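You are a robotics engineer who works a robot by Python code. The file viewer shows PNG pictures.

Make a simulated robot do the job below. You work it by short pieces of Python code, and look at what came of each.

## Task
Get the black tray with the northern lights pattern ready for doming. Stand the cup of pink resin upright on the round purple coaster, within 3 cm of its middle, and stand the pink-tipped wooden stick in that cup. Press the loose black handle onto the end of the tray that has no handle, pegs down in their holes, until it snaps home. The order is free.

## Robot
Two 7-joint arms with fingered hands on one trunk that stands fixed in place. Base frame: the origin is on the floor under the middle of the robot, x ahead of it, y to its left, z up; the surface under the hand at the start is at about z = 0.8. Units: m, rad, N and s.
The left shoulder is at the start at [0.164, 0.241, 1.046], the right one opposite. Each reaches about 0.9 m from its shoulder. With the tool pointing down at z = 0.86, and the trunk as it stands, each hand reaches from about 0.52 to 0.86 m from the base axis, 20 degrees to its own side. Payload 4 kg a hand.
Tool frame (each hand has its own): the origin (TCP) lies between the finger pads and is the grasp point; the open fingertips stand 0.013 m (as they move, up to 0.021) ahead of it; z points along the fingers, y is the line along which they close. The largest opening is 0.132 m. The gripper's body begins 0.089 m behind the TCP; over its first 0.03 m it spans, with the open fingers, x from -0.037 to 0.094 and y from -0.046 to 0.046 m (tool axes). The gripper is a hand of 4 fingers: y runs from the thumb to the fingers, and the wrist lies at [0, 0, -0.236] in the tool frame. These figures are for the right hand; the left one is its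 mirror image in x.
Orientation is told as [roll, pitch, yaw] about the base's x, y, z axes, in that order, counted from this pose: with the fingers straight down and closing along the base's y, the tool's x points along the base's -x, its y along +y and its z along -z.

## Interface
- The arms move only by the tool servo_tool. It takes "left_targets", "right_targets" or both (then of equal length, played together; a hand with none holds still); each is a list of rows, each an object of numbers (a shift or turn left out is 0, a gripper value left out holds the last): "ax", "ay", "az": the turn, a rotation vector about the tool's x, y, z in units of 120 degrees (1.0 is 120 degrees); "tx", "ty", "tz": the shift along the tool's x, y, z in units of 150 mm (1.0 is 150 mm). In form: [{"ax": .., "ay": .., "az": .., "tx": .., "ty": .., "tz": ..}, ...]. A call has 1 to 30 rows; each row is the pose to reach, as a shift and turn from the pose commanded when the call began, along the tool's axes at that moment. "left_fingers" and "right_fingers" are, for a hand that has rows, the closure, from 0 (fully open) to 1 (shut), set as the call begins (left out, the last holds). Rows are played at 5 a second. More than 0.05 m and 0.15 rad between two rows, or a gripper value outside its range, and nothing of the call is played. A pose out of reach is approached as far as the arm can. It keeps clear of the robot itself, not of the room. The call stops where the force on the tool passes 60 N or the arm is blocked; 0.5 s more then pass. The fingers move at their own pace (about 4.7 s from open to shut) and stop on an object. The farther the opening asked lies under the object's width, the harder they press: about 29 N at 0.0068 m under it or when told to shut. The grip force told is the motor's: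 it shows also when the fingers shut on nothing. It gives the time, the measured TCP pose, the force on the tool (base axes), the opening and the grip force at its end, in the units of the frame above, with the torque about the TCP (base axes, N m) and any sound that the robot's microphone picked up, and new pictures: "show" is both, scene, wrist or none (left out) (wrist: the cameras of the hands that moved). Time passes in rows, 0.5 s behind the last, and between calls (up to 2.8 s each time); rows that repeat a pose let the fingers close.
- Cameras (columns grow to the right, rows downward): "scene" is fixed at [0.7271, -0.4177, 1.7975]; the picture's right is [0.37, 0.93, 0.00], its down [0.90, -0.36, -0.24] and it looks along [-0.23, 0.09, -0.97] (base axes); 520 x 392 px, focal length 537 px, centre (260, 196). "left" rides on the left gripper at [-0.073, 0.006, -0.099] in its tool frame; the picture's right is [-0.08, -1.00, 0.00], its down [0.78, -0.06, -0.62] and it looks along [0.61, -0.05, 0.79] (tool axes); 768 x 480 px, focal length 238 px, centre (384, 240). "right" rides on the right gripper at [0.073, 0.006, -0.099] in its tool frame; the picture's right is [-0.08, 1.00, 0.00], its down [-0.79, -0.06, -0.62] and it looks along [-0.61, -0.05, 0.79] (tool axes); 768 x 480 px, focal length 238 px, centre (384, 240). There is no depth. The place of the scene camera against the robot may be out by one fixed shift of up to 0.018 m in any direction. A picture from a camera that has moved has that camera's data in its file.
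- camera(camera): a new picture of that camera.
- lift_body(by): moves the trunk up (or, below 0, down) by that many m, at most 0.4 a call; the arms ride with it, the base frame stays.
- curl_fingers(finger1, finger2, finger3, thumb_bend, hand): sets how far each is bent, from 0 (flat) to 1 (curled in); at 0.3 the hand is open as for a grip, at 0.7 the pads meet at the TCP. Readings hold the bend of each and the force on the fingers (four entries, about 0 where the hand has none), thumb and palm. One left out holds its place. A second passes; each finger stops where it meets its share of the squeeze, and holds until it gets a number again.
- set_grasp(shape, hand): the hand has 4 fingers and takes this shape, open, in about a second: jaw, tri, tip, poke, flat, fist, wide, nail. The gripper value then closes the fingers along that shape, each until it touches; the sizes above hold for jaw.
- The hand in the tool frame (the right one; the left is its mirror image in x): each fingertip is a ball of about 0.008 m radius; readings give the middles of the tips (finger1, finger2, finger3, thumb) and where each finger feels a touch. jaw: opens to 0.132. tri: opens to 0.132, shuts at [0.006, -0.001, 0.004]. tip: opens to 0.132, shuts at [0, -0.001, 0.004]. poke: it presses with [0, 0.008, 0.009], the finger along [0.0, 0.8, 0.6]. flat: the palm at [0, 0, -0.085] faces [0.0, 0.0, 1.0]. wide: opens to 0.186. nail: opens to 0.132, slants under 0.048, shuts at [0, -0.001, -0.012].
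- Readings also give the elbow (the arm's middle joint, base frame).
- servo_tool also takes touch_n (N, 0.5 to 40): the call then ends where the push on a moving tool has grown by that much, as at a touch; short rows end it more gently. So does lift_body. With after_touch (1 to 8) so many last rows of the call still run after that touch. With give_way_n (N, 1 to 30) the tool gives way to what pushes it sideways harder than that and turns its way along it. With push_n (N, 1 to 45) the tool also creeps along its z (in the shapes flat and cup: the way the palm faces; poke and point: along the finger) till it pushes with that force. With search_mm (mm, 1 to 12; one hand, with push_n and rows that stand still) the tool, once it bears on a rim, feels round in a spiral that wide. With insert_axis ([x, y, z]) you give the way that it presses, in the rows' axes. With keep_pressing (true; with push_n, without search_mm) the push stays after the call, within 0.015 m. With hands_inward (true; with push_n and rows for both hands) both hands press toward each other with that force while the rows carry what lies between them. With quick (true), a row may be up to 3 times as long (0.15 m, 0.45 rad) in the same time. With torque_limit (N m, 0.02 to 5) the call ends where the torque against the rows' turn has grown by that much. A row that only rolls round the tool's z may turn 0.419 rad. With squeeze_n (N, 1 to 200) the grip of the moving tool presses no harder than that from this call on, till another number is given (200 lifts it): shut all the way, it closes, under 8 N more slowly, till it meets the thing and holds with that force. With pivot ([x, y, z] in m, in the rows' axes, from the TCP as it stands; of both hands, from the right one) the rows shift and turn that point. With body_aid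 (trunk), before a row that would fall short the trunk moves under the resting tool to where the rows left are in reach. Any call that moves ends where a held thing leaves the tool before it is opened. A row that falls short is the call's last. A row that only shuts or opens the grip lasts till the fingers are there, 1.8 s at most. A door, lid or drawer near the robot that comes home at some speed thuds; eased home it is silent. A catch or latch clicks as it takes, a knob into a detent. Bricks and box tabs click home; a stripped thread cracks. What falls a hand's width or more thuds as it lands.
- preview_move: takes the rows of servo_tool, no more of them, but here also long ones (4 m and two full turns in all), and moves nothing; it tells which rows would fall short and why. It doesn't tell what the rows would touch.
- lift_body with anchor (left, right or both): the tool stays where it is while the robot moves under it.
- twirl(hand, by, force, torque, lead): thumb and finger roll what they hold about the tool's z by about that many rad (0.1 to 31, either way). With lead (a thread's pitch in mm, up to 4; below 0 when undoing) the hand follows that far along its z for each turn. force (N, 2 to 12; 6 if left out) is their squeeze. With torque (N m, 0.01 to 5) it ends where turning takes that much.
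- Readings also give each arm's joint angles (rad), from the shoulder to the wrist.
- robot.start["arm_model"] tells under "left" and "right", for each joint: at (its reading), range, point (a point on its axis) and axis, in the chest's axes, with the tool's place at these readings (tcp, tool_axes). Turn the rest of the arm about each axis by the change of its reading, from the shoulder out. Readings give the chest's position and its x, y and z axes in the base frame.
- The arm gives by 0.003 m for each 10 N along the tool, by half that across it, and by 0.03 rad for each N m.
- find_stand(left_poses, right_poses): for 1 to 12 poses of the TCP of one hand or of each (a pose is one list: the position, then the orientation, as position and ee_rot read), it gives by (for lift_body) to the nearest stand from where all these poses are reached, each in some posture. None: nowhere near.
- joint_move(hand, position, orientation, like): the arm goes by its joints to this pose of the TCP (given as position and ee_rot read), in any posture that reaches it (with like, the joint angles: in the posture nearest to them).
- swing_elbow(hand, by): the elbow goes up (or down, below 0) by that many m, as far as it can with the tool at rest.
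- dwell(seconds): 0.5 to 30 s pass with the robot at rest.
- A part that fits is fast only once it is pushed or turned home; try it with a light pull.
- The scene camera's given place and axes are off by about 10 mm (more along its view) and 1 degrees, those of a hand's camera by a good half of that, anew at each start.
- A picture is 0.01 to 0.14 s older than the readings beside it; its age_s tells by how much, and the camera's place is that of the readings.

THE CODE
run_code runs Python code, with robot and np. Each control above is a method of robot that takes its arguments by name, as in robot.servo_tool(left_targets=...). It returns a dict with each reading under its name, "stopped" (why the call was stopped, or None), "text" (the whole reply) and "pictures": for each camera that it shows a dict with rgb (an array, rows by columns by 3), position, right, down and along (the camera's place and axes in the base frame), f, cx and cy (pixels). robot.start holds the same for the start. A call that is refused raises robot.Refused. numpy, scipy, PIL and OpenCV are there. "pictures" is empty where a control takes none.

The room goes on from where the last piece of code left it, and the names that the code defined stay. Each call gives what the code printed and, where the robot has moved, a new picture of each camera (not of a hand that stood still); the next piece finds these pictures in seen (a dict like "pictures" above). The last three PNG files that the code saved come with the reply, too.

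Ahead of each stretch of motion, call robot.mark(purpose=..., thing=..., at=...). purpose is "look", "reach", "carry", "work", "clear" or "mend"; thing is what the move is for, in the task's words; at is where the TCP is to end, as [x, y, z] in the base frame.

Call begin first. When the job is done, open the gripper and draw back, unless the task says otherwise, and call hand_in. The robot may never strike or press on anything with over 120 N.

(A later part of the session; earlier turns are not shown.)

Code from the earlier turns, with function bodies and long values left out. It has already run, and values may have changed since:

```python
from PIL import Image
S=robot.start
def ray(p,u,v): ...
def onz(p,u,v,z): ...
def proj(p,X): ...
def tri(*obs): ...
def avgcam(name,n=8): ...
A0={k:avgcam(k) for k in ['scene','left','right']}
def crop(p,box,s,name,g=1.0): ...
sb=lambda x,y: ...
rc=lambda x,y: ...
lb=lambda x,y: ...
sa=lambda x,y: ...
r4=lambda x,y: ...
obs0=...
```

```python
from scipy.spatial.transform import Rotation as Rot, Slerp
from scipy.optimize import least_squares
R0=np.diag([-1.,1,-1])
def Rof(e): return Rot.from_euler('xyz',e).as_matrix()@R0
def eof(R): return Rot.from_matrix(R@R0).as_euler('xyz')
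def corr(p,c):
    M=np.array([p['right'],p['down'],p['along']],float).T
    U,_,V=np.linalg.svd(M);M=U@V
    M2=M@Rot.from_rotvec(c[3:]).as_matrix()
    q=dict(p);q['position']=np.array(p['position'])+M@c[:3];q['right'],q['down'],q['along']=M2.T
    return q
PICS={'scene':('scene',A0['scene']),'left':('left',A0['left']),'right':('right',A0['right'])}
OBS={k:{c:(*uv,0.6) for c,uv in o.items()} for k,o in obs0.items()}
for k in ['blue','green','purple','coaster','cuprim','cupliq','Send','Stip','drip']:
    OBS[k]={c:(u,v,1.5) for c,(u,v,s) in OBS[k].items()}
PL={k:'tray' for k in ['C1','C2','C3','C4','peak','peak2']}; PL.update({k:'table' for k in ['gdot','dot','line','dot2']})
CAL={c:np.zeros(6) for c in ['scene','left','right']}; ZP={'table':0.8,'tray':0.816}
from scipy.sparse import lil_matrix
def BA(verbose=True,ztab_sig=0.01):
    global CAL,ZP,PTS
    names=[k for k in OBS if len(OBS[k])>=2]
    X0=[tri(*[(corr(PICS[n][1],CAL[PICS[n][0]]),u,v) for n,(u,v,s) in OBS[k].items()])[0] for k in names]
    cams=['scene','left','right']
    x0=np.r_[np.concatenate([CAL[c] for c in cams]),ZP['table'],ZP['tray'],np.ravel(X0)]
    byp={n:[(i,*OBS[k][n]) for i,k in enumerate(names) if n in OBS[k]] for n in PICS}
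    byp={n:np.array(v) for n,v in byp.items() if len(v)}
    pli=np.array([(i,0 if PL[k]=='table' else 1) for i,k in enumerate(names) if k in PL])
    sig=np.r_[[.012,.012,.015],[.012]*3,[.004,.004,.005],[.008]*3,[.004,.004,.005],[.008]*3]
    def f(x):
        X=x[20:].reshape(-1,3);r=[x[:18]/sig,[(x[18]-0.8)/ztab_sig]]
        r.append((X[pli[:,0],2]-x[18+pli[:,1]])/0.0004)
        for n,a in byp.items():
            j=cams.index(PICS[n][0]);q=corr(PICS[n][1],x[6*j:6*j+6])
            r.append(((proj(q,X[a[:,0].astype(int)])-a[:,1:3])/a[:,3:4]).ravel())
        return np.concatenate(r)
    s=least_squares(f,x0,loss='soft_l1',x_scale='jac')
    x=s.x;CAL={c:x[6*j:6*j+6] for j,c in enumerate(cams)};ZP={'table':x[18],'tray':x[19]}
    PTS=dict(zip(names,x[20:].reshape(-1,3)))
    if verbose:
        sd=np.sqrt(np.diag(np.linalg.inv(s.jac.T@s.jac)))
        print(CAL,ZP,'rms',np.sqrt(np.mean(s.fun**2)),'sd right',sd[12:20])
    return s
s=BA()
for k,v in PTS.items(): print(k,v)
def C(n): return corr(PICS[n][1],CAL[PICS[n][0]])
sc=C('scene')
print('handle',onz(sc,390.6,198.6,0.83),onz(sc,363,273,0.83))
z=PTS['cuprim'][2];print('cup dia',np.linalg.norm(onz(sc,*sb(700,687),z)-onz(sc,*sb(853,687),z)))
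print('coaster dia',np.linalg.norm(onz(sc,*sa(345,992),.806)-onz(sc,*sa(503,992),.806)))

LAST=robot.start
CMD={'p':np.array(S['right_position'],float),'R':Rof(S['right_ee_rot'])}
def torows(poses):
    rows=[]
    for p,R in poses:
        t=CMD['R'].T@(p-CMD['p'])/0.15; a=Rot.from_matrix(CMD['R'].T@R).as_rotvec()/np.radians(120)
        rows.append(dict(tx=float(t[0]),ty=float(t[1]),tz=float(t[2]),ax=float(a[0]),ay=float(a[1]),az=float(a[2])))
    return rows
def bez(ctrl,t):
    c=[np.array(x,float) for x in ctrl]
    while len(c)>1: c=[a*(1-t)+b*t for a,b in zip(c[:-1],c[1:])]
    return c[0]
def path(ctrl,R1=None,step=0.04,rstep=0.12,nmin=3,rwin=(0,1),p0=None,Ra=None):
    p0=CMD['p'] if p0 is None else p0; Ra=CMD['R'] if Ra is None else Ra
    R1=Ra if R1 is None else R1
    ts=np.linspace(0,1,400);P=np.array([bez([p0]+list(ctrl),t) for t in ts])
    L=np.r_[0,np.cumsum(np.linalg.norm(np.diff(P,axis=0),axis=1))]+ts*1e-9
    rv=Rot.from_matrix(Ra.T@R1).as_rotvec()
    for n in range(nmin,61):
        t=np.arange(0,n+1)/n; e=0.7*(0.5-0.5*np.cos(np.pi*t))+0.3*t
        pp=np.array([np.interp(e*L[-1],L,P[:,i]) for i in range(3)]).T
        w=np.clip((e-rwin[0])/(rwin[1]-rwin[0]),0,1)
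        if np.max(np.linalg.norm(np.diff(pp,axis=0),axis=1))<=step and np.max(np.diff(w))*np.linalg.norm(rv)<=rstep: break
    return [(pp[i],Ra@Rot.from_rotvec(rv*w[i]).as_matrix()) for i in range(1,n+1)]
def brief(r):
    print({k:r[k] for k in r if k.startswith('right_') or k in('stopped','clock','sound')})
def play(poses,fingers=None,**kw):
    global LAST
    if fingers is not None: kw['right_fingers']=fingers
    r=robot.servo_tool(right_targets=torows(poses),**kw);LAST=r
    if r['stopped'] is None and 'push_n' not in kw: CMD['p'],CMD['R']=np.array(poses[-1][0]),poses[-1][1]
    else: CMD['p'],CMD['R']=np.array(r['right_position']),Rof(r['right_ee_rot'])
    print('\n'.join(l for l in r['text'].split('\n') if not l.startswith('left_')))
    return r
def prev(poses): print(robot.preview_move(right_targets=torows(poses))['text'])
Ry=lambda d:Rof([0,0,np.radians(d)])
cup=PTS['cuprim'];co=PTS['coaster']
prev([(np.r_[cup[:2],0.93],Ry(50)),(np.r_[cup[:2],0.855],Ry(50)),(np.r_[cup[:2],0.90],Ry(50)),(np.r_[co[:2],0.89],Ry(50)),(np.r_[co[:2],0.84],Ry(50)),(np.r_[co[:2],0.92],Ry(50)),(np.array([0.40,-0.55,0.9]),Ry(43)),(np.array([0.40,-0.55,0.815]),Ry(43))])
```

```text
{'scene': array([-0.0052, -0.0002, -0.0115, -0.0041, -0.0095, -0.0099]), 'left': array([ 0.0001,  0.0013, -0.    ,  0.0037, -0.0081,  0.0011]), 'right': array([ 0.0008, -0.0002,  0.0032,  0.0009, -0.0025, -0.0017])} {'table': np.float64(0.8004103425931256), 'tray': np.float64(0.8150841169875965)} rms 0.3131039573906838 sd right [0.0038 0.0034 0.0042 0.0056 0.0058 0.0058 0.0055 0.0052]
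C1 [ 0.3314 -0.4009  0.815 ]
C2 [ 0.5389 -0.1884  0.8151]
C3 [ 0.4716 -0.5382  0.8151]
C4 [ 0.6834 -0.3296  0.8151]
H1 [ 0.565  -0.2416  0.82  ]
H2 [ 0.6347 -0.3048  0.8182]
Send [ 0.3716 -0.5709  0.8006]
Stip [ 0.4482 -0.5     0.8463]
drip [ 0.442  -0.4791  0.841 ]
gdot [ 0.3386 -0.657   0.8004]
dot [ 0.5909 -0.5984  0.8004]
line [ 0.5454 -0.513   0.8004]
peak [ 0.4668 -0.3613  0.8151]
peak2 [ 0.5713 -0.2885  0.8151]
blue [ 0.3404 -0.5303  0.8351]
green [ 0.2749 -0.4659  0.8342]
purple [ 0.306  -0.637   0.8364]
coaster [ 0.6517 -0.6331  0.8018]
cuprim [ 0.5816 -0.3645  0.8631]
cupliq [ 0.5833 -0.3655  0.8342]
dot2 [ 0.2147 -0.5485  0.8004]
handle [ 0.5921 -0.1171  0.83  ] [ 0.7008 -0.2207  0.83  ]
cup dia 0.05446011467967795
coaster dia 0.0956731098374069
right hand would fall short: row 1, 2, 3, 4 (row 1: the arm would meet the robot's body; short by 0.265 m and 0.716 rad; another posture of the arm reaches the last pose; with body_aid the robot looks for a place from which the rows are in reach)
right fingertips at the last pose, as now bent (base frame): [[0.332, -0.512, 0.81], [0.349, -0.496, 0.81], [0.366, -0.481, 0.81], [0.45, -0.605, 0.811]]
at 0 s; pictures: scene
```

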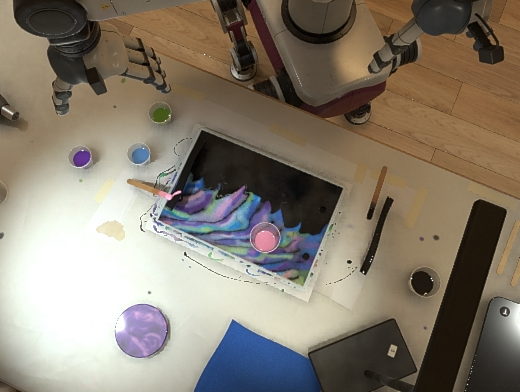

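```python
AM=S['arm_model']
def fk(hand,q,rd=None):
    rd=rd or LAST
    m=AM[hand];T=np.eye(4);pts=[]
    for i in range(7):
        R=Rot.from_rotvec(np.array(m['axis'][i])*(q[i]-m['at'][i])).as_matrix();p=np.array(m['point'][i])
        pts.append(T[:3,:3]@p+T[:3,3])
        A=np.eye(4);A[:3,:3]=R;A[:3,3]=p-R@p;T=T@A
    Cx=np.array(rd['chest axes']).T;c=np.array(rd['chest position'])
    return c+Cx@(T[:3,:3]@np.array(m['tcp'])+T[:3,3]),Cx@T[:3,:3]@np.array(m['tool_axes']).T,np.array([c+Cx@p for p in pts])
print(fk('right',S['right_joint angles']))
pl=np.array(S['left_position']);Rl=Rof(S['left_ee_rot'])
def lrows(ps):
    return [dict(zip(['tx','ty','tz'],map(float,Rl.T@(np.array(p)-pl)/0.15))) for p in ps]
P=path([[0.52,-0.40,1.05],np.r_[cup[:2],0.93]],Ry(50));n=len(P);print(n)
prev(P)
for dy in [0.08,0.15,0.22]:
    t=np.arange(1,n+1)/n;e=0.7*(0.5-0.5*np.cos(np.pi*t))+0.3*t
    print(dy,robot.preview_move(right_targets=torows(P),left_targets=lrows([pl+np.array([0,dy,0])*k for k in e]))['text'])
for y in [0,-40,90]:
    print(y);prev(path([[0.52,-0.40,1.05],np.r_[cup[:2],0.93]],Ry(y)))
```

```text
(array([ 0.3365, -0.5128,  1.0895]), array([[-1.    , -0.0002, -0.0016],
       [-0.0002,  1.    , -0.001 ],
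       [ 0.0016, -0.001 , -1.    ]]), array([[ 0.1642, -0.1699,  1.0461],
       [ 0.1642, -0.2409,  1.0461],
       [ 0.2277, -0.2189,  1.1241],
       [ 0.3771, -0.1971,  1.3135],
       [ 0.3764, -0.301 ,  1.3339],
       [ 0.3368, -0.5125,  1.3258],
       [ 0.3367, -0.5126,  1.2708]]))
12
right hand would fall short: row 4, 5, 6, 7, 8, 9, 10, 11, 12 (row 4: the arm would meet the robot's body; short by 0.031 m and 0.07 rad; another posture of the arm reaches the last pose; with body_aid the robot looks for a place from which the rows are in reach)
right fingertips at the last pose, as now bent (base frame): [[0.51, -0.335, 0.925], [0.524, -0.317, 0.925], [0.539, -0.3, 0.925], [0.639, -0.413, 0.926]]
0.08 right hand would fall short: row 5, 6, 7, 8, 9, 10, 11, 12 (row 5: the arm would meet the other arm; short by 0.037 m and 0.087 rad; another posture of the arm reaches the last pose; with body_aid the robot looks for a place from which the rows are in reach)
left fingertips at the last pose, as now bent (base frame): [[0.477, 0.078, 1.119], [0.454, 0.078, 1.119], [0.431, 0.078, 1.119], [0.454, -0.072, 1.12]]
right fingertips at the last pose, as now bent (base frame): [[0.51, -0.335, 0.925], [0.524, -0.317, 0.925], [0.539, -0.3, 0.925], [0.639, -0.413, 0.926]]
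0.15 right hand would fall short: row 5, 6, 7, 8, 9, 10, 11, 12 (row 5: the arm would meet the robot's body; short by 0.008 m and 0.017 rad; another posture of the arm reaches the last pose; with body_aid the robot looks for a place from which the rows are in reach)
left fingertips at the last pose, as now bent (base frame): [[0.477, 0.148, 1.119], [0.454, 0.148, 1.119], [0.431, 0.148, 1.119], [0.454, -0.002, 1.12]]
right fingertips at the last pose, as now bent (base frame): [[0.51, -0.335, 0.925], [0.524, -0.317, 0.925], [0.539, -0.3, 0.925], [0.639, -0.413, 0.926]]
0.22 right hand would fall short: row 5, 6, 7, 8, 9, 10, 11, 12 (row 5: the arm would meet the robot's body; short by 0.008 m and 0.017 rad; another posture of the arm reaches the last pose; with body_aid the robot looks for a place from which the rows are in reach)
left fingertips at the last pose, as now bent (base frame): [[0.477, 0.218, 1.119], [0.454, 0.218, 1.119], [0.431, 0.218, 1.119], [0.454, 0.068, 1.12]]
right fingertips at the last pose, as now bent (base frame): [[0.51, -0.335, 0.925], [0.524, -0.317, 0.925], [0.539, -0.3, 0.925], [0.639, -0.413, 0.926]]
0
right hand would fall short: row 4, 5, 6, 7, 8, 9, 10, 11, 12 (row 4: the arm would meet the robot's body; short by 0.03 m and 0.0 rad; another posture of the arm reaches the last pose; with body_aid the robot looks for a place from which the rows are in reach)
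right fingertips at the last pose, as now bent (base frame): [[0.558, -0.291, 0.925], [0.581, -0.291, 0.925], [0.604, -0.291, 0.925], [0.581, -0.44, 0.926]]
-40
right hand would fall short: row 4, 5, 6, 7, 8, 9, 10, 11, 12 (row 4: the arm would meet the robot's body; short by 0.03 m and 0.052 rad; another posture of the arm reaches the last pose; with body_aid the robot looks for a place from which the rows are in reach)
right fingertips at the last pose, as now bent (base frame): [[0.611, -0.294, 0.925], [0.629, -0.308, 0.925], [0.646, -0.323, 0.925], [0.533, -0.422, 0.926]]
90
right hand would fall short: row 5, 6, 7, 8, 9, 10, 11, 12, 13, 14, 15, 16, 17, 18, 19 (row 5: the arm would meet the robot's body; short by 0.005 m and 0.017 rad; another posture of the arm reaches the last pose; with body_aid the robot looks for a place from which the rows are in reach)
right fingertips at the last pose, as now bent (base frame): [[0.507, -0.388, 0.925], [0.507, -0.365, 0.925], [0.507, -0.342, 0.925], [0.656, -0.365, 0.926]]
at 0 s; pictures: scene
```

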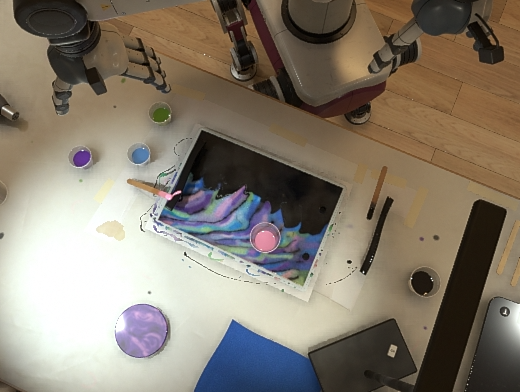

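```python
tgt=np.r_[cup[:2],0.93]
for c in [[[0.46,-0.44,1.0]],[[0.50,-0.52,1.0]],[[0.58,-0.52,1.0]],[[0.45,-0.52,0.95]],[[0.56,-0.56,0.95]],[[0.4,-0.55,0.96],[0.58,-0.5,0.96]]]:
    print(c);print(robot.preview_move(right_targets=torows(path(c+[tgt],Ry(50))))['text'].split('\n')[0])
r=robot.preview_move(right_targets=torows(path([tgt],Ry(50))));print(r.keys())
print(robot.find_stand(right_poses=[[*tgt,0,0,0.87],[*cup[:2],0.855,0,0,0.87],[*co[:2],0.845,0,0,0.87],[0.646,-0.169,0.83,0,0,2.4],[0.6,-0.273,0.84,0,0,2.4],[0.4,-0.55,0.815,0,0,0.75]])['text'])
print(robot.find_stand(left_poses=[[0.646,-0.169,0.83,0,0,-0.75],[0.6,-0.273,0.84,0,0,-0.75]])['text'])
```

```text
[[0.46, -0.44, 1.0]]
right hand would fall short: row 4, 5, 6, 7, 8, 9, 10, 11, 12 (row 4: the arm would meet the robot's body; short by 0.023 m and 0.052 rad; another posture of the arm reaches the last pose; with body_aid the robot looks for a place from which the rows are in reach)
[[0.5, -0.52, 1.0]]
right hand would fall short: row 10, 11, 12 (row 10: the arm would meet the robot's body; short by 0.006 m and 0.017 rad; another posture of the arm reaches the last pose; with body_aid the robot looks for a place from which the rows are in reach)
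[[0.58, -0.52, 1.0]]
right hand would fall short: row 7, 13 (row 7: the arm would meet the other arm; short by 0.025 m and 0.07 rad; another posture of the arm reaches the last pose; with body_aid the robot looks for a place from which the rows are in reach)
[[0.45, -0.52, 0.95]]
right hand would fall short: row 11, 12, 13 (row 11: the arm would meet the robot's body; short by 0.024 m and 0.052 rad; another posture of the arm reaches the last pose; with body_aid the robot looks for a place from which the rows are in reach)
[[0.56, -0.56, 0.95]]
right hand would fall short: row 9, 12, 14 (row 9: the arm would meet the other arm; short by 0.028 m and 0.07 rad; another posture of the arm reaches the last pose; with body_aid the robot looks for a place from which the rows are in reach)
[[0.4, -0.55, 0.96], [0.58, -0.5, 0.96]]
right hand would fall short: row 9, 12, 14 (row 9: the arm would meet the other arm; short by 0.034 m and 0.087 rad; another posture of the arm reaches the last pose; with body_aid the robot looks for a place from which the rows are in reach)
dict_keys(['stopped', 'text', 'right hand would fall short', 'right fingertips at the last pose, as now bent (base frame)', 'pictures'])
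by: 0.0
by: None
at 0 s; pictures: scene
```

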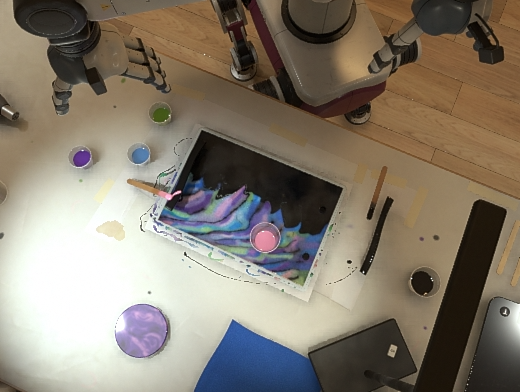

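```python
rng=np.array(AM['right']['range'])
def ik(p,R,q0,ez=None,w=0.003):
    def f(q):
        a,B,pts=fk('right',q)
        r=[a-p,0.3*Rot.from_matrix(B.T@R).as_rotvec(),w*0.1*(q-q0)]
        if ez is not None: r.append(0.02*(pts[3]-ez))
        return np.concatenate(r)
    s=least_squares(f,np.clip(q0,rng[:,0]+.02,rng[:,1]-.02),bounds=(rng[:,0]+.01,rng[:,1]-.01))
    return s.x,np.linalg.norm(s.fun[:6]),fk('right',s.x)[2][3]
q0=np.array(S['right_joint angles'])
for ez in [[0.36,-0.3,1.3],[0.33,-0.42,1.28],[0.33,-0.5,1.2]]:
    q,e,el=ik(tgt,Ry(50),q0,np.array(ez));print(q,e,el)
def camat(p,R):
    M=np.array([[-0.08,1,0],[-0.79,-0.06,-0.62],[-0.61,-0.05,0.79]]);M/=np.linalg.norm(M,axis=1)[:,None]
    return dict(position=p+R@np.array([0.073,0.006,-0.099]),right=R@M[0],down=R@M[1],along=R@M[2],f=238.2,cx=384,cy=240)
for y in [40,50,60,70]:
    c=camat(tgt,Ry(y));print(y,proj(c,np.array([[0.592,-0.117,0.83],[0.70,-0.22,0.83],PTS['H1'],PTS['H2'],cup,[0.693,-0.125,1.18]])).round())
qg,e,el=ik(tgt,Ry(60),q0,np.array([0.33,-0.46,1.25]));print(qg,el)
for t in np.linspace(0,1,8):
    a,B,pts=fk('right',q0+(qg-q0)*t);print(a,eof(B),pts[3])
```

```text
[ 2.9571 -0.3179 -0.7168  1.8281 -2.4141  1.0758 -0.1907] 0.00010008347115826422 [ 0.3834 -0.1525  1.2968]
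[ 2.9571 -0.3175 -0.7166  1.8278 -2.4145  1.0758 -0.1904] 0.0001772632338905215 [ 0.3834 -0.1527  1.2969]
[ 2.9571 -0.3172 -0.7165  1.8277 -2.4147  1.0758 -0.1902] 0.00022257150428303335 [ 0.3834 -0.1527  1.2969]
40 [[ 542.  285.]
 [ 421.  299.]
 [ 490.  215.]
 [ 400.  230.]
 [ 384.  180.]
 [ 855. 1439.]]
50 [[ 510.  301.]
 [ 397.  301.]
 [ 475.  230.]
 [ 388.  231.]
 [ 384.  180.]
 [ 655. 1303.]]
60 [[ 479.  313.]
 [ 372.  301.]
 [ 458.  241.]
 [ 375.  231.]
 [ 384.  180.]
 [ 507. 1238.]]
70 [[ 449.  321.]
 [ 348.  299.]
 [ 441.  250.]
 [ 362.  229.]
 [ 384.  180.]
 [ 379. 1219.]]
[ 2.9571 -0.3173 -0.7166  1.8278 -2.4146  1.0758 -0.3649] [ 0.3834 -0.1527  1.2969]
[ 0.3365 -0.5128  1.0895] [-0.001   0.0016  0.0002] [ 0.3771 -0.1971  1.3135]
[ 0.3721 -0.5118  1.0679] [-0.0016  0.0256  0.1505] [ 0.3787 -0.1923  1.3114]
[ 0.4092 -0.5046  1.0454] [0.0004 0.0416 0.3018] [ 0.3802 -0.187   1.3091]
[ 0.4469 -0.4907  1.0222] [0.0035 0.0491 0.4533] [ 0.3815 -0.1811  1.3067]
[ 0.4841 -0.4697  0.9986] [0.0065 0.0484 0.6044] [ 0.3825 -0.1747  1.3043]
[ 0.5197 -0.4416  0.9751] [0.0077 0.0396 0.7541] [ 0.3833 -0.1678  1.3018]
[ 0.5526 -0.4065  0.9521] [0.0061 0.0232 0.9019] [ 0.3836 -0.1604  1.2993]
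[ 0.5817 -0.3646  0.9299] [ 0.0004 -0.0001  1.0472] [ 0.3834 -0.1527  1.2969]
at 0 s; pictures: none, as the robot has not moved
```

```python
sh=np.array([0.1642,-0.2409,1.0461])
def swiv(p,R,qi=None,angs=(-20,0,20,40,60,75,90)):
    w=p-0.236*R[:,2];d=w-sh;L=np.linalg.norm(d);d/=L
    a=(0.3445**2-0.318**2+L*L)/(2*L);r=np.sqrt(max(0.3445**2-a*a,1e-6))
    out=np.cross(d,[0,0,1]);out/=np.linalg.norm(out);up=np.cross(out,d);res={}
    for s in angs:
        e=sh+a*d+r*(np.cos(np.radians(s))*up+np.sin(np.radians(s))*out)
        qi_=np.array([2.6,np.radians(s)*0.6,-1.3,1.6,-2.5+np.radians(s)*0.5,1.2,0]) if qi is None else qi
        best=None
        for q5 in [-2.5,2.5,1.5]:
            qi_[4]=q5
            q,err,el=ik(p,R,qi_,e);c=err*50+np.linalg.norm(el-e)
            if best is None or c<best[0]: best=(c,q,err,el)
        c,q,err,el=best;res[s]=q
        print(s,q.round(2),round(err,4),el.round(3),round(np.linalg.norm(el-e),3))
    return res
for nm,p,R in [('precup',tgt,Ry(60)),('cup',np.r_[cup[:2],0.855],Ry(60)),('coaster',np.r_[co[:2],0.845],Ry(45)),('stick',np.array([0.4,-0.55,0.815]),Ry(43)),('handle',np.array([0.646,-0.169,0.83]),Ry(137)),('handle',np.array([0.646,-0.169,0.83]),Ry(-43))]:
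    print(nm);swiv(p,R)
```

```text
precup
-20 [ 2.96 -0.32 -0.72  1.83 -2.41  1.08 -0.37] 0.0 [ 0.383 -0.152  1.297] 0.073
0 [ 2.96 -0.32 -0.72  1.83 -2.41  1.08 -0.37] 0.0001 [ 0.383 -0.153  1.297] 0.155
20 [2.96 1.   0.72 1.83 2.   1.45 1.12] 0.0001 [ 0.305 -0.519  1.193] 0.202
40 [2.96 1.   0.72 1.83 2.   1.45 1.12] 0.0001 [ 0.305 -0.519  1.193] 0.123
60 [2.96 1.   0.72 1.83 2.   1.45 1.12] 0.0 [ 0.305 -0.519  1.193] 0.04
75 [2.87 1.05 0.84 1.83 1.95 1.51 1.15] 0.0 [ 0.308 -0.526  1.175] 0.003
90 [2.5  1.14 1.33 1.83 1.81 1.7  1.21] 0.0 [ 0.32  -0.54   1.117] 0.006
cup
-20 [ 2.96 -0.1  -0.46  1.89 -2.62  0.76 -0.2 ] 0.0 [ 0.393 -0.219  1.303] 0.001
0 [ 2.96 -0.1  -0.46  1.89 -2.62  0.76 -0.2 ] 0.0001 [ 0.393 -0.219  1.303] 0.087
20 [2.96 0.91 0.46 1.88 2.   1.16 1.11] 0.0002 [ 0.319 -0.504  1.206] 0.157
40 [2.96 0.91 0.46 1.89 2.   1.16 1.11] 0.0001 [ 0.319 -0.504  1.205] 0.073
60 [2.93 0.94 0.51 1.89 1.97 1.2  1.12] 0.0 [ 0.319 -0.51   1.196] 0.002
75 [2.69 1.1  0.88 1.89 1.81 1.4  1.19] 0.0 [ 0.317 -0.535  1.138] 0.004
90 [2.26 1.18 1.43 1.89 1.67 1.6  1.23] 0.0 [ 0.321 -0.546  1.078] 0.007
coaster
-20 [ 2.53  0.47 -0.64  0.85 -2.75  1.22 -0.06] 0.0 [ 0.439 -0.412  1.165] 0.002
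0 [ 2.64  0.7  -0.12  0.85  2.85  1.2   0.23] 0.0 [ 0.396 -0.464  1.168] 0.029
20 [ 2.64  0.73 -0.05  0.85  2.77  1.21  0.26] 0.0 [ 0.391 -0.471  1.166] 0.001
40 [2.62 0.86 0.27 0.85 2.43 1.29 0.39] 0.0 [ 0.373 -0.496  1.148] 0.002
60 [2.52 0.98 0.65 0.85 2.11 1.39 0.48] 0.0 [ 0.359 -0.515  1.122] 0.005
75 [2.4  1.04 0.98 0.85 1.89 1.49 0.53] 0.0 [ 0.353 -0.524  1.099] 0.007
90 [2.22 1.08 1.35 0.85 1.68 1.58 0.55] 0.0 [ 0.351 -0.529  1.074] 0.01
stick
-20 [ 2.96  0.24 -0.96  2.07 -2.41  0.62 -0.73] 0.0 [ 0.376 -0.348  1.296] 0.013
0 [ 2.96  0.24 -0.96  2.07 -2.41  0.62 -0.73] 0.0 [ 0.376 -0.348  1.296] 0.105
20 [ 2.96  0.24 -0.96  2.07 -2.41  0.62 -0.73] 0.0001 [ 0.376 -0.348  1.296] 0.195
40 [ 2.96  0.24 -0.96  2.07 -2.41  0.62 -0.73] 0.0001 [ 0.376 -0.348  1.296] 0.279
60 [ 2.96  0.24 -0.96  2.07 -2.41  0.62 -0.73] 0.0002 [ 0.376 -0.348  1.296] 0.354
75 [ 2.96  0.24 -0.96  2.07 -2.41  0.62 -0.73] 0.0002 [ 0.376 -0.348  1.296] 0.403
90 [ 2.96  0.24 -0.96  2.07 -2.41  0.62 -0.73] 0.0002 [ 0.376 -0.348  1.296] 0.446
handle
-20 [ 2.88 -0.35 -0.14  1.67 -2.64  0.8  -1.05] 0.0 [ 0.403 -0.128  1.267] 0.001
0 [ 2.85  0.04  0.25  1.67  2.85  0.76 -0.45] 0.0 [ 0.42  -0.247  1.277] 0.044
20 [ 2.82  0.14  0.36  1.67  2.65  0.8  -0.3 ] 0.0 [ 0.425 -0.279  1.268] 0.001
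40 [ 2.7   0.36  0.63  1.67  2.25  0.97 -0.03] 0.0 [ 0.437 -0.345  1.229] 0.001
60 [2.51 0.53 0.96 1.67 1.96 1.2  0.12] 0.0 [ 0.447 -0.394  1.171] 0.002
75 [2.31 0.62 1.24 1.67 1.78 1.39 0.18] 0.0 [ 0.452 -0.416  1.118] 0.003
90 [2.09 0.65 1.56 1.67 1.61 1.58 0.21] 0.0 [ 0.456 -0.424  1.061] 0.004
handle
-20 [ 2.87 -0.36 -0.15  1.67 -2.63  0.81  2.08] 0.0 [ 0.402 -0.125  1.266] 0.003
0 [2.85 0.04 0.25 1.67 2.85 0.76 2.69] 0.0 [ 0.42  -0.247  1.277] 0.044
20 [2.82 0.14 0.35 1.67 2.66 0.8  2.84] 0.0 [ 0.425 -0.277  1.268] 0.002
40 [2.77 0.26 0.49 1.67 2.44 0.88 2.99] 0.0 [ 0.431 -0.314  1.251] 0.039
60 [2.77 0.26 0.49 1.67 2.44 0.88 2.99] 0.0001 [ 0.431 -0.314  1.251] 0.116
75 [2.77 0.26 0.49 1.67 2.44 0.88 2.99] 0.0002 [ 0.431 -0.314  1.251] 0.172
90 [2.77 0.26 0.49 1.67 2.44 0.88 2.99] 0.0002 [ 0.431 -0.314  1.251] 0.224
at 0 s; pictures: none, as the robot has not moved
```

```python
def prev2(P,dl,nl=None):
    n=len(P);nl=nl or n
    t=np.clip(np.arange(1,n+1)/nl,0,1);e=0.7*(0.5-0.5*np.cos(np.pi*t))+0.3*t
    r=robot.preview_move(right_targets=torows(P),left_targets=lrows([pl+np.array(dl)*k for k in e]))
    print(n,[l for l in r['text'].split('\n') if 'fingertips' not in l])
for c in [[[0.50,-0.50,1.02]],[[0.56,-0.48,1.03]],[[0.58,-0.52,1.0]]]:
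    prev2(path(c+[tgt],Ry(60)),[0.02,0.27,-0.02],9)
seq=[(CMD['p'],CMD['R']),(np.array([0.52,-0.48,1.0]),Ry(30)),(tgt,Ry(60)),(np.r_[cup[:2],0.855],Ry(60)),(np.r_[cup[:2],0.89],Ry(60)),(np.r_[co[:2],0.88],Ry(50)),(np.r_[co[:2],0.84],Ry(50)),(np.r_[co[:2],0.91],Ry(50)),(np.array([0.40,-0.55,0.9]),Ry(43)),(np.array([0.40,-0.55,0.815]),Ry(43)),(np.array([0.40,-0.55,0.9]),Ry(43)),(np.r_[co[:2],0.93],Ry(90)),(np.array([0.62,-0.4,0.92]),Ry(120)),(np.array([0.646,-0.169,0.87]),Ry(137)),(np.array([0.646,-0.169,0.825]),Ry(137)),(np.array([0.646,-0.169,0.86]),Ry(137)),(np.array([0.6,-0.273,0.86]),Ry(137)),(np.array([0.6,-0.273,0.835]),Ry(137))]
prev2(seq,[0.02,0.27,-0.02],1)
```

```text
13 ["right hand would fall short: row 7, 8, 9, 10, 11, 12, 13 (row 7: the arm would meet the robot's body; short by 0.009 m and 0.035 rad; another posture of the arm reaches the last pose; with body_aid the robot looks for a place from which the rows are in reach)"]
13 ["right hand would fall short: row 8, 9, 10, 11, 12, 13 (row 8: the arm would meet the robot's body; short by 0.034 m and 0.105 rad; another posture of the arm reaches the last pose; with body_aid the robot looks for a place from which the rows are in reach)"]
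13 ["right hand would fall short: row 9, 13 (row 9: the arm would meet the robot's body; short by 0.034 m and 0.105 rad; another posture of the arm reaches the last pose; with body_aid the robot looks for a place from which the rows are in reach)"]
18 ["right hand would fall short: row 3, 14, 17 (row 3: the arm would meet the robot's body; short by 0.136 m and 0.471 rad; another posture of the arm reaches the last pose; with body_aid the robot looks for a place from which the rows are in reach)"]
at 0 s; pictures: scene
```

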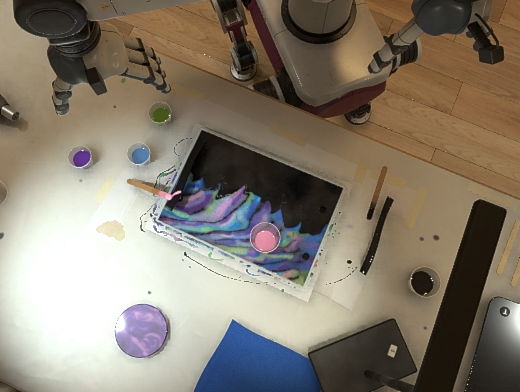

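```python
def pv(P):
    r=robot.preview_move(right_targets=torows(P));print(len(P),[l for l in r['text'].split('\n') if 'fingertips' not in l])
for z in [0.905,0.895]:
  for c in [[[0.50,-0.50,0.95]],[[0.47,-0.50,0.92]],[[0.54,-0.52,0.92]]]:
    P=path(c+[np.r_[cup[:2],z]],Ry(-45));print(z,c);pv(P);prev2(P,[0.0,0.15,0],8)
```

```text
0.905 [[0.5, -0.5, 0.95]]
13 ['right hand would fall short: row 6, 7, 8, 9, 10, 11, 12, 13 (row 6: the arm would meet the other arm; short by 0.037 m and 0.087 rad; another posture of the arm reaches the last pose; with body_aid the robot looks for a place from which the rows are in reach)']
13 ["right hand would fall short: row 8, 9, 10, 11, 12, 13 (row 8: the arm would meet the robot's body; short by 0.022 m and 0.052 rad; another posture of the arm reaches the last pose; with body_aid the robot looks for a place from which the rows are in reach)"]
0.905 [[0.47, -0.5, 0.92]]
13 ['right hand would fall short: row 5, 10 (row 5: the arm would meet the other arm; short by 0.008 m and 0.017 rad; another posture of the arm reaches the last pose; with body_aid the robot looks for a place from which the rows are in reach)']
13 ["right hand would fall short: row 8, 9, 10, 11, 12, 13 (row 8: the arm would meet the robot's body; short by 0.035 m and 0.087 rad; another posture of the arm reaches the last pose; with body_aid the robot looks for a place from which the rows are in reach)"]
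0.905 [[0.54, -0.52, 0.92]]
13 ["right hand would fall short: row 9, 10, 11, 12, 13 (row 9: the arm would meet the robot's body; short by 0.024 m and 0.052 rad; another posture of the arm reaches the last pose; with body_aid the robot looks for a place from which the rows are in reach)"]
13 ["right hand would fall short: row 9, 10, 11, 12, 13 (row 9: the arm would meet the robot's body; short by 0.036 m and 0.07 rad; another posture of the arm reaches the last pose; with body_aid the robot looks for a place from which the rows are in reach)"]
0.895 [[0.5, -0.5, 0.95]]
13 ['right hand would fall short: row 5, 13 (row 5: the arm would meet the other arm; short by 0.008 m and 0.017 rad; another posture of the arm reaches the last pose; with body_aid the robot looks for a place from which the rows are in reach)']
13 ["right hand would fall short: row 8, 9, 10, 11, 12, 13 (row 8: the arm would meet the robot's body; short by 0.018 m and 0.035 rad; another posture of the arm reaches the last pose; with body_aid the robot looks for a place from which the rows are in reach)"]
0.895 [[0.47, -0.5, 0.92]]
13 ['right hand would fall short: row 5 (row 5: the arm would meet the other arm; short by 0.009 m and 0.017 rad; another posture of the arm reaches the last pose; with body_aid the robot looks for a place from which the rows are in reach)']
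13 ["right hand would fall short: row 8, 9, 10, 11, 12, 13 (row 8: the arm would meet the robot's body; short by 0.027 m and 0.07 rad; another posture of the arm reaches the last pose; with body_aid the robot looks for a place from which the rows are in reach)"]
0.895 [[0.54, -0.52, 0.92]]
14 ['right hand would fall short: row 7, 11, 14 (row 7: the arm would meet the other arm; short by 0.035 m and 0.07 rad; another posture of the arm reaches the last pose; with body_aid the robot looks for a place from which the rows are in reach)']
14 ["right hand would fall short: row 9, 10, 11, 12, 13, 14 (row 9: the arm would meet the robot's body; short by 0.021 m and 0.052 rad; another posture of the arm reaches the last pose; with body_aid the robot looks for a place from which the rows are in reach)"]
at 0 s; pictures: scene
```

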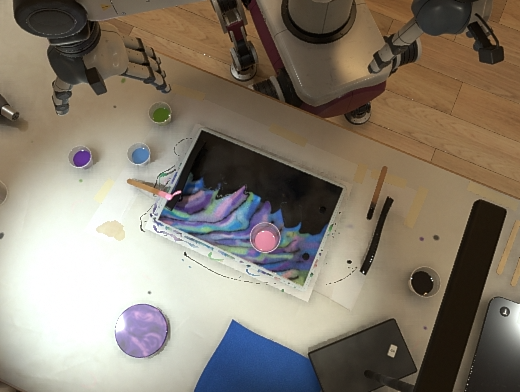

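```python
def Rt(yaw,tilt):  # tilt>0: tool z leans toward tool +x (camera side up)
    return Ry(yaw)@Rot.from_rotvec([0,np.radians(tilt),0]).as_matrix()
s_=PTS['Stip']-PTS['Send'];print(np.linalg.norm(s_),np.degrees(np.arctan2(s_[1],s_[0])),np.degrees(np.arcsin(s_[2]/np.linalg.norm(s_))));s_/=np.linalg.norm(s_)
G=PTS['Send']+0.038*s_;Rg=Rt(-137,13);print(G,Rg)
pre=G+np.array([0,0,0.06])
P=path([pre+np.array([0,0,0.1]),pre],Rg,step=0.035,rstep=0.145);pv(P);pv(P+[(G,Rg)])
qs,e,el=ik(G,Rg,np.array([2.96,0.24,-0.96,2.07,-2.41,0.62,2.4]));print(qs,e,el)
qs2,e,el=ik(G+[0,0,0.07],Rg,qs);print(qs2,e,el)
hh=np.array([np.cos(np.radians(43)),np.sin(np.radians(43)),0])
for yw in [-137,-110,-90]:
    h2=-np.array([np.cos(np.radians(yw)),np.sin(np.radians(yw)),0])
    pp=np.r_[cup[:2],0.94]-0.03*h2
    for ez in [[0.45,-0.25,1.25],[0.45,-0.4,1.2]]:
        print(yw,ik(pp,Rt(yw,-64),np.array([2.6,0.2,0,1.2,-1.4,-1.5,2.0]),np.array(ez)))
```

```text
0.11396825280353828 42.79223626349763 23.641589229812404
[ 0.3971 -0.5472  0.8158] [[ 0.7126  0.682   0.1645]
 [ 0.6645 -0.7314  0.1534]
 [ 0.225   0.     -0.9744]]
24 ['every row is in reach']
25 ['every row is in reach']
[ 2.9555  0.331  -1.0757  2.0555 -2.1808  0.8205  2.1   ] 3.714737754659617e-07 [ 0.3672 -0.3777  1.2886]
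[ 2.957   0.1729 -1.2212  2.0322 -2.2221  1.0473  2.1531] 1.3927799350851524e-07 [ 0.3741 -0.328   1.3051]
-137 (array([ 2.6826,  0.0304,  0.0419,  1.3646, -0.7095, -1.8016,  1.0451]), np.float64(1.1659402539190125e-05), array([ 0.4563, -0.25  ,  1.2287]))
-137 (array([ 2.6319,  0.2699,  0.373 ,  1.3648, -0.9567, -1.9971,  1.2323]), np.float64(5.189261835981495e-05), array([ 0.4563, -0.3216,  1.2101]))
-110 (array([ 2.823 ,  0.0619,  0.1979,  1.6977, -1.069 , -1.5922,  1.0444]), np.float64(1.5010476644000775e-05), array([ 0.4273, -0.2561,  1.268 ]))
-110 (array([ 2.6594,  0.4279,  0.6271,  1.6977, -1.3905, -1.9971,  1.1905]), np.float64(1.6311069559982923e-05), array([ 0.4381, -0.367 ,  1.2128]))
-90 (array([ 2.9231,  0.099 ,  0.2538,  1.9488, -1.3483, -1.4457,  1.0657]), np.float64(3.444790734509499e-05), array([ 0.4032, -0.2671,  1.2929]))
-90 (array([ 2.6672,  0.5533,  0.7389,  1.9489, -1.6886, -1.9971,  1.0946]), np.float64(1.167712400917026e-05), array([ 0.4219, -0.4037,  1.2067]))
at 0 s; pictures: scene
```

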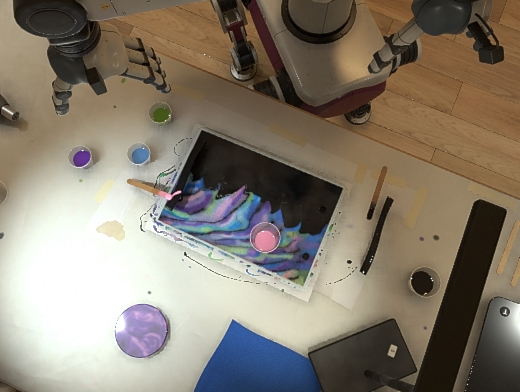

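```python
for z in [0.82,0.9,1.0,1.1,1.2]:
    out=[]
    for x in [0.66,0.70,0.74,0.78,0.80,0.815]:
        out.append((x,robot.find_stand(right_poses=[[x,-0.30,z,0,0,0]])['by']))
    print(z,out)
```

```text
0.82 [(0.66, 0.0), (0.7, 0.0), (0.74, 0.0), (0.78, 0.0), (0.8, None), (0.815, None)]
0.9 [(0.66, 0.0), (0.7, 0.0), (0.74, 0.0), (0.78, 0.0), (0.8, None), (0.815, None)]
1.0 [(0.66, 0.0), (0.7, 0.0), (0.74, 0.0), (0.78, None), (0.8, None), (0.815, None)]
1.1 [(0.66, 0.0), (0.7, 0.0), (0.74, None), (0.78, None), (0.8, None), (0.815, None)]
1.2 [(0.66, None), (0.7, None), (0.74, None), (0.78, None), (0.8, None), (0.815, None)]
at 0 s; pictures: scene
```

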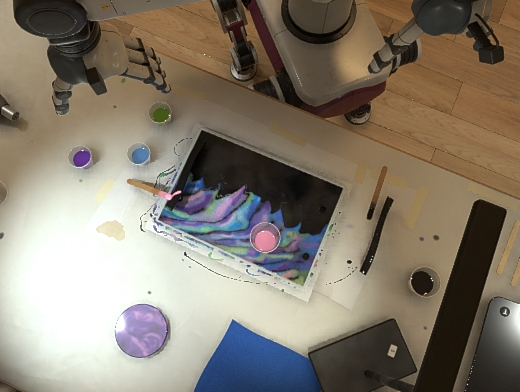

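```python
def hv(yw): return -np.array([np.cos(np.radians(yw)),np.sin(np.radians(yw)),0])
for yw in [-137,-115,-95]:
    pp=np.r_[cup[:2],0.945]-0.03*hv(yw)
    qp,e,el=ik(pp,Rt(yw,-64),np.array([2.6,0.2,0,1.2,-1.4,-1.5,2.0]),np.array([0.45,-0.27,1.25]))
    mid=[fk('right',qs2+(qp-qs2)*t)[:2] for t in np.linspace(0,1,9)]
    if yw==-115:
        for a,B in mid: print(a,B[:,2])
    V=lambda xy,z:np.r_[xy[:2],z]
    seq=[(pre,Rg),(G,Rg)]+mid+[(pp-[0,0,0.06],Rt(yw,-64)),(pp-[0,0,0.04],Rt(yw,-40)),(V(cup,0.89),Ry(yw)),(V(cup,0.852),Ry(yw)),(V(cup,0.885),Ry(yw)),(V(co,0.87),Ry(-80)),(V(co,0.842),Ry(-80)),(V(co,0.905),Ry(-80)),(np.array([0.62,-0.4,0.91]),Ry(-60)),(np.array([0.61,-0.24,0.89]),Ry(-43)),(np.array([0.646,-0.169,0.86]),Ry(-43)),(np.array([0.646,-0.169,0.825]),Ry(-43)),(np.array([0.646,-0.169,0.86]),Ry(-43)),(np.array([0.6,-0.273,0.86]),Ry(-43)),(np.array([0.6,-0.273,0.835]),Ry(-43))]
    print(yw);pv(seq)
```

```text
-137
26 ["right hand would fall short: row 8, 10, 11, 12, 13, 14, 15, 16, 17, 20, 21, 22, 23, 24, 25, 26 (row 8: the arm would meet the robot's body; short by 0.035 m and 0.227 rad; another posture of the arm reaches the last pose; with body_aid the robot looks for a place from which the rows are in reach)"]
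[ 0.3971 -0.5472  0.8858] [ 0.1645  0.1534 -0.9744]
[ 0.4704 -0.5889  0.8639] [ 0.2264 -0.1051 -0.9683]
[ 0.5408 -0.6122  0.8594] [ 0.2896 -0.3335 -0.8972]
[ 0.597  -0.6162  0.866 ] [ 0.3143 -0.5235 -0.7919]
[ 0.632  -0.602   0.8773] [ 0.2765 -0.6731 -0.6858]
[ 0.6433 -0.5707  0.8889] [ 0.1718 -0.7795 -0.6024]
[ 0.6329 -0.5233  0.9005] [ 0.0116 -0.8375 -0.5463]
[ 0.6059 -0.462   0.9168] [-0.1818 -0.8459 -0.5014]
[ 0.5689 -0.3917  0.945 ] [-0.3799 -0.8146 -0.4383]
-115
26 ["right hand would fall short: row 7, 9, 10, 11, 12, 13, 14, 15, 16, 17, 20, 21, 22, 23, 24, 25, 26 (row 7: the arm would meet the robot's body; short by 0.03 m and 0.175 rad; another posture of the arm reaches the last pose; with body_aid the robot looks for a place from which the rows are in reach)"]
-95
26 ["right hand would fall short: row 6, 9, 10, 11, 12, 13, 14, 15, 16, 17, 20, 21, 22, 23, 24, 25, 26 (row 6: the arm would meet the robot's body; short by 0.006 m and 0.035 rad; another posture of the arm reaches the last pose; with body_aid the robot looks for a place from which the rows are in reach)"]
at 0 s; pictures: scene
```

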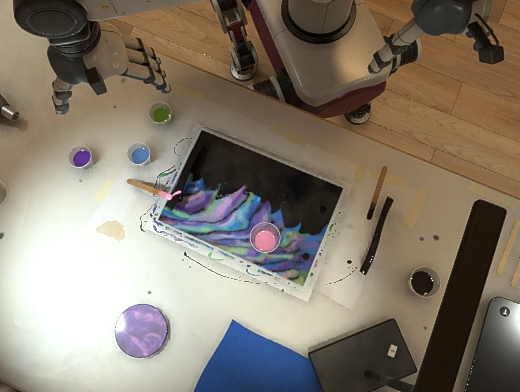

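```python
def pv(P):
    r=robot.preview_move(right_targets=torows(P));print(len(P),[l.replace('right hand would fall short: ','').split(';')[:2] for l in r['text'].split('\n') if 'fingertips' not in l])
for yw,tl in [(-110,10),(-110,15),(-110,20),(-90,10),(-90,15),(-70,10),(-70,15),(70,-10),(70,-15),(70,-20),(90,-15)]:
    Rc=Rt(yw,tl);g=V(cup,0.85);pr=g-0.065*Rc[:,2]
    P=path([np.array([0.47,-0.48,0.99]),pr],Rc,step=0.04,rstep=0.145)
    y2=yw-45
    print(yw,tl,end=' ');pv(P+[(g,Rc),(g+[0,0,0.04],Rc),(V(co,0.87),Rt(y2,tl)),(V(co,0.838),Rt(y2,tl)),(V(co,0.90),Rt(y2,tl))])
```

```text
-110 10 24 [['row 8, 9, 10, 11, 12, 13, 14, 15, 16, 17, 18, 19, 20, 21, 22, 23, 24 (row 8: the arm would meet the other arm', ' short by 0.018 m and 0.105 rad']]
-110 15 24 [['row 9, 10, 11, 12, 13, 14, 15, 16, 17, 18, 19, 20, 21, 22 (row 9: the arm would meet the other arm', ' short by 0.014 m and 0.087 rad']]
-110 20 24 [['row 11, 12, 13, 14, 15, 16, 17, 18, 19, 20, 21, 22 (row 11: the arm would meet the other arm', ' short by 0.024 m and 0.14 rad']]
-90 10 21 [['row 6, 7, 8, 9, 10, 11, 12, 13, 14, 15, 16, 17, 18, 19 (row 6: the arm would meet the other arm', ' short by 0.008 m and 0.035 rad']]
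-90 15 21 [['row 7, 8, 9, 10, 11, 12, 13, 14, 15, 16, 17, 18, 19 (row 7: the arm would meet the other arm', ' short by 0.017 m and 0.087 rad']]
-70 10 17 [['row 5, 6, 7, 8, 9, 10, 11, 12, 13, 14, 15 (row 5: the arm would meet the other arm', ' short by 0.023 m and 0.087 rad']]
-70 15 17 [['row 5 (row 5: the arm would meet the other arm', ' short by 0.024 m and 0.087 rad']]
70 -10 17 [['every row is in reach']]
70 -15 17 [['every row is in reach']]
70 -20 18 [['every row is in reach']]
90 -15 21 [['every row is in reach']]
at 0 s; pictures: scene
```

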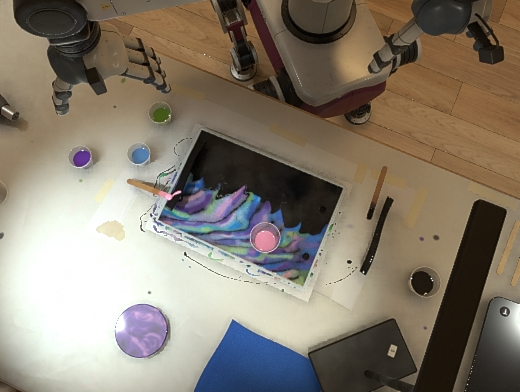

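```python
for yw,tl,hgt in [(65,0,0.055),(65,-5,0.06),(65,-8,0.065),(65,-8,0.08),(65,-10,0.08)]:
    Rc=Rt(yw,tl);g=V(cup,0.85);pr=g-hgt*Rc[:,2]
    P=path([np.array([0.47,-0.48,0.98]),pr],Rc,step=0.04,rstep=0.145)
    y2=20
    print(yw,tl,hgt,end=' ');pv(P+[(g,Rc),(g+[0,0,0.04],Rc),(V(co,0.87),Rt(y2,tl)),(V(co,0.838),Rt(y2,tl)),(V(co,0.90),Rt(y2,tl))])
```

```text
65 0 0.055 17 [["row 5, 6, 7, 8, 9, 10, 11, 12, 13, 14, 15 (row 5: the arm would meet the robot's body", ' short by 0.03 m and 0.087 rad']]
65 -5 0.06 17 [["row 5 (row 5: the arm would meet the robot's body", ' short by 0.008 m and 0.017 rad']]
65 -8 0.065 17 [['every row is in reach']]
65 -8 0.08 17 [['every row is in reach']]
65 -10 0.08 17 [['every row is in reach']]
at 0 s; pictures: scene
```

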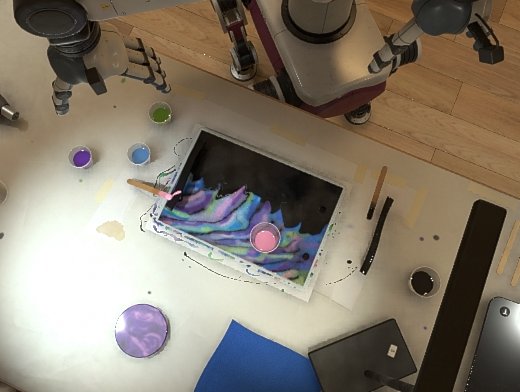

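```python
Rc=Rt(65,-10);g=V(cup,0.85);pr=g-0.07*Rc[:,2]
robot.mark(purpose='reach',thing='cup of pink resin',at=g.tolist())
r=play(path([np.array([0.47,-0.48,0.98]),pr],Rc,step=0.04,rstep=0.145),0.27)
def snap(name,cam='right',n=6):
    p=avgcam(cam,n);PICS[name]=(cam,p);return p
p=snap('r1');print(p['position'])
crop(p,(260,100,540,330),5,'a.png',0.7)
```

```text
clock: 3.0
right_position: [0.5749, -0.3766, 0.9201]
right_ee_rot: [-0.001, -0.175, 1.139]
right_contact_force: [0.5, 0.3, 0.3]
right_moment: [0.01, -0.02, 0.0]
right_gripper_width: 0.0939
right_grip_force: 0.1
right_shape: jaw
right_bend: [0.41, 0.41, 0.41, 0.42]
right_finger forces: [0.0, 0.0, 0.1, 0.1, 0.1, 0.0]
right_fingertips: [[0.0229, 0.0562, 0.0061], [-0.0001, 0.0564, 0.0059], [-0.0239, 0.0559, 0.0059], [0.0003, -0.0585, 0.0035]]
right_joint angles: [2.857, -0.291, -0.887, 1.866, -2.154, 1.206, -0.733]
right_elbow: [0.4054, -0.164, 1.2828]
right joints allow a turn about the tool's z of: [0.0, -2.269]
trunk travel left (down, up): [-0.067, 0.284]
chest position: [0.146, 0.0003, 1.0552]
chest axes: [[0.894, 0.0, -0.448], [0.0, 1.0, 0.0], [0.448, 0.0, 0.894]]
[ 0.5325 -0.456   1.004 ]
at 3 s; pictures: scene, right, a.png
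```

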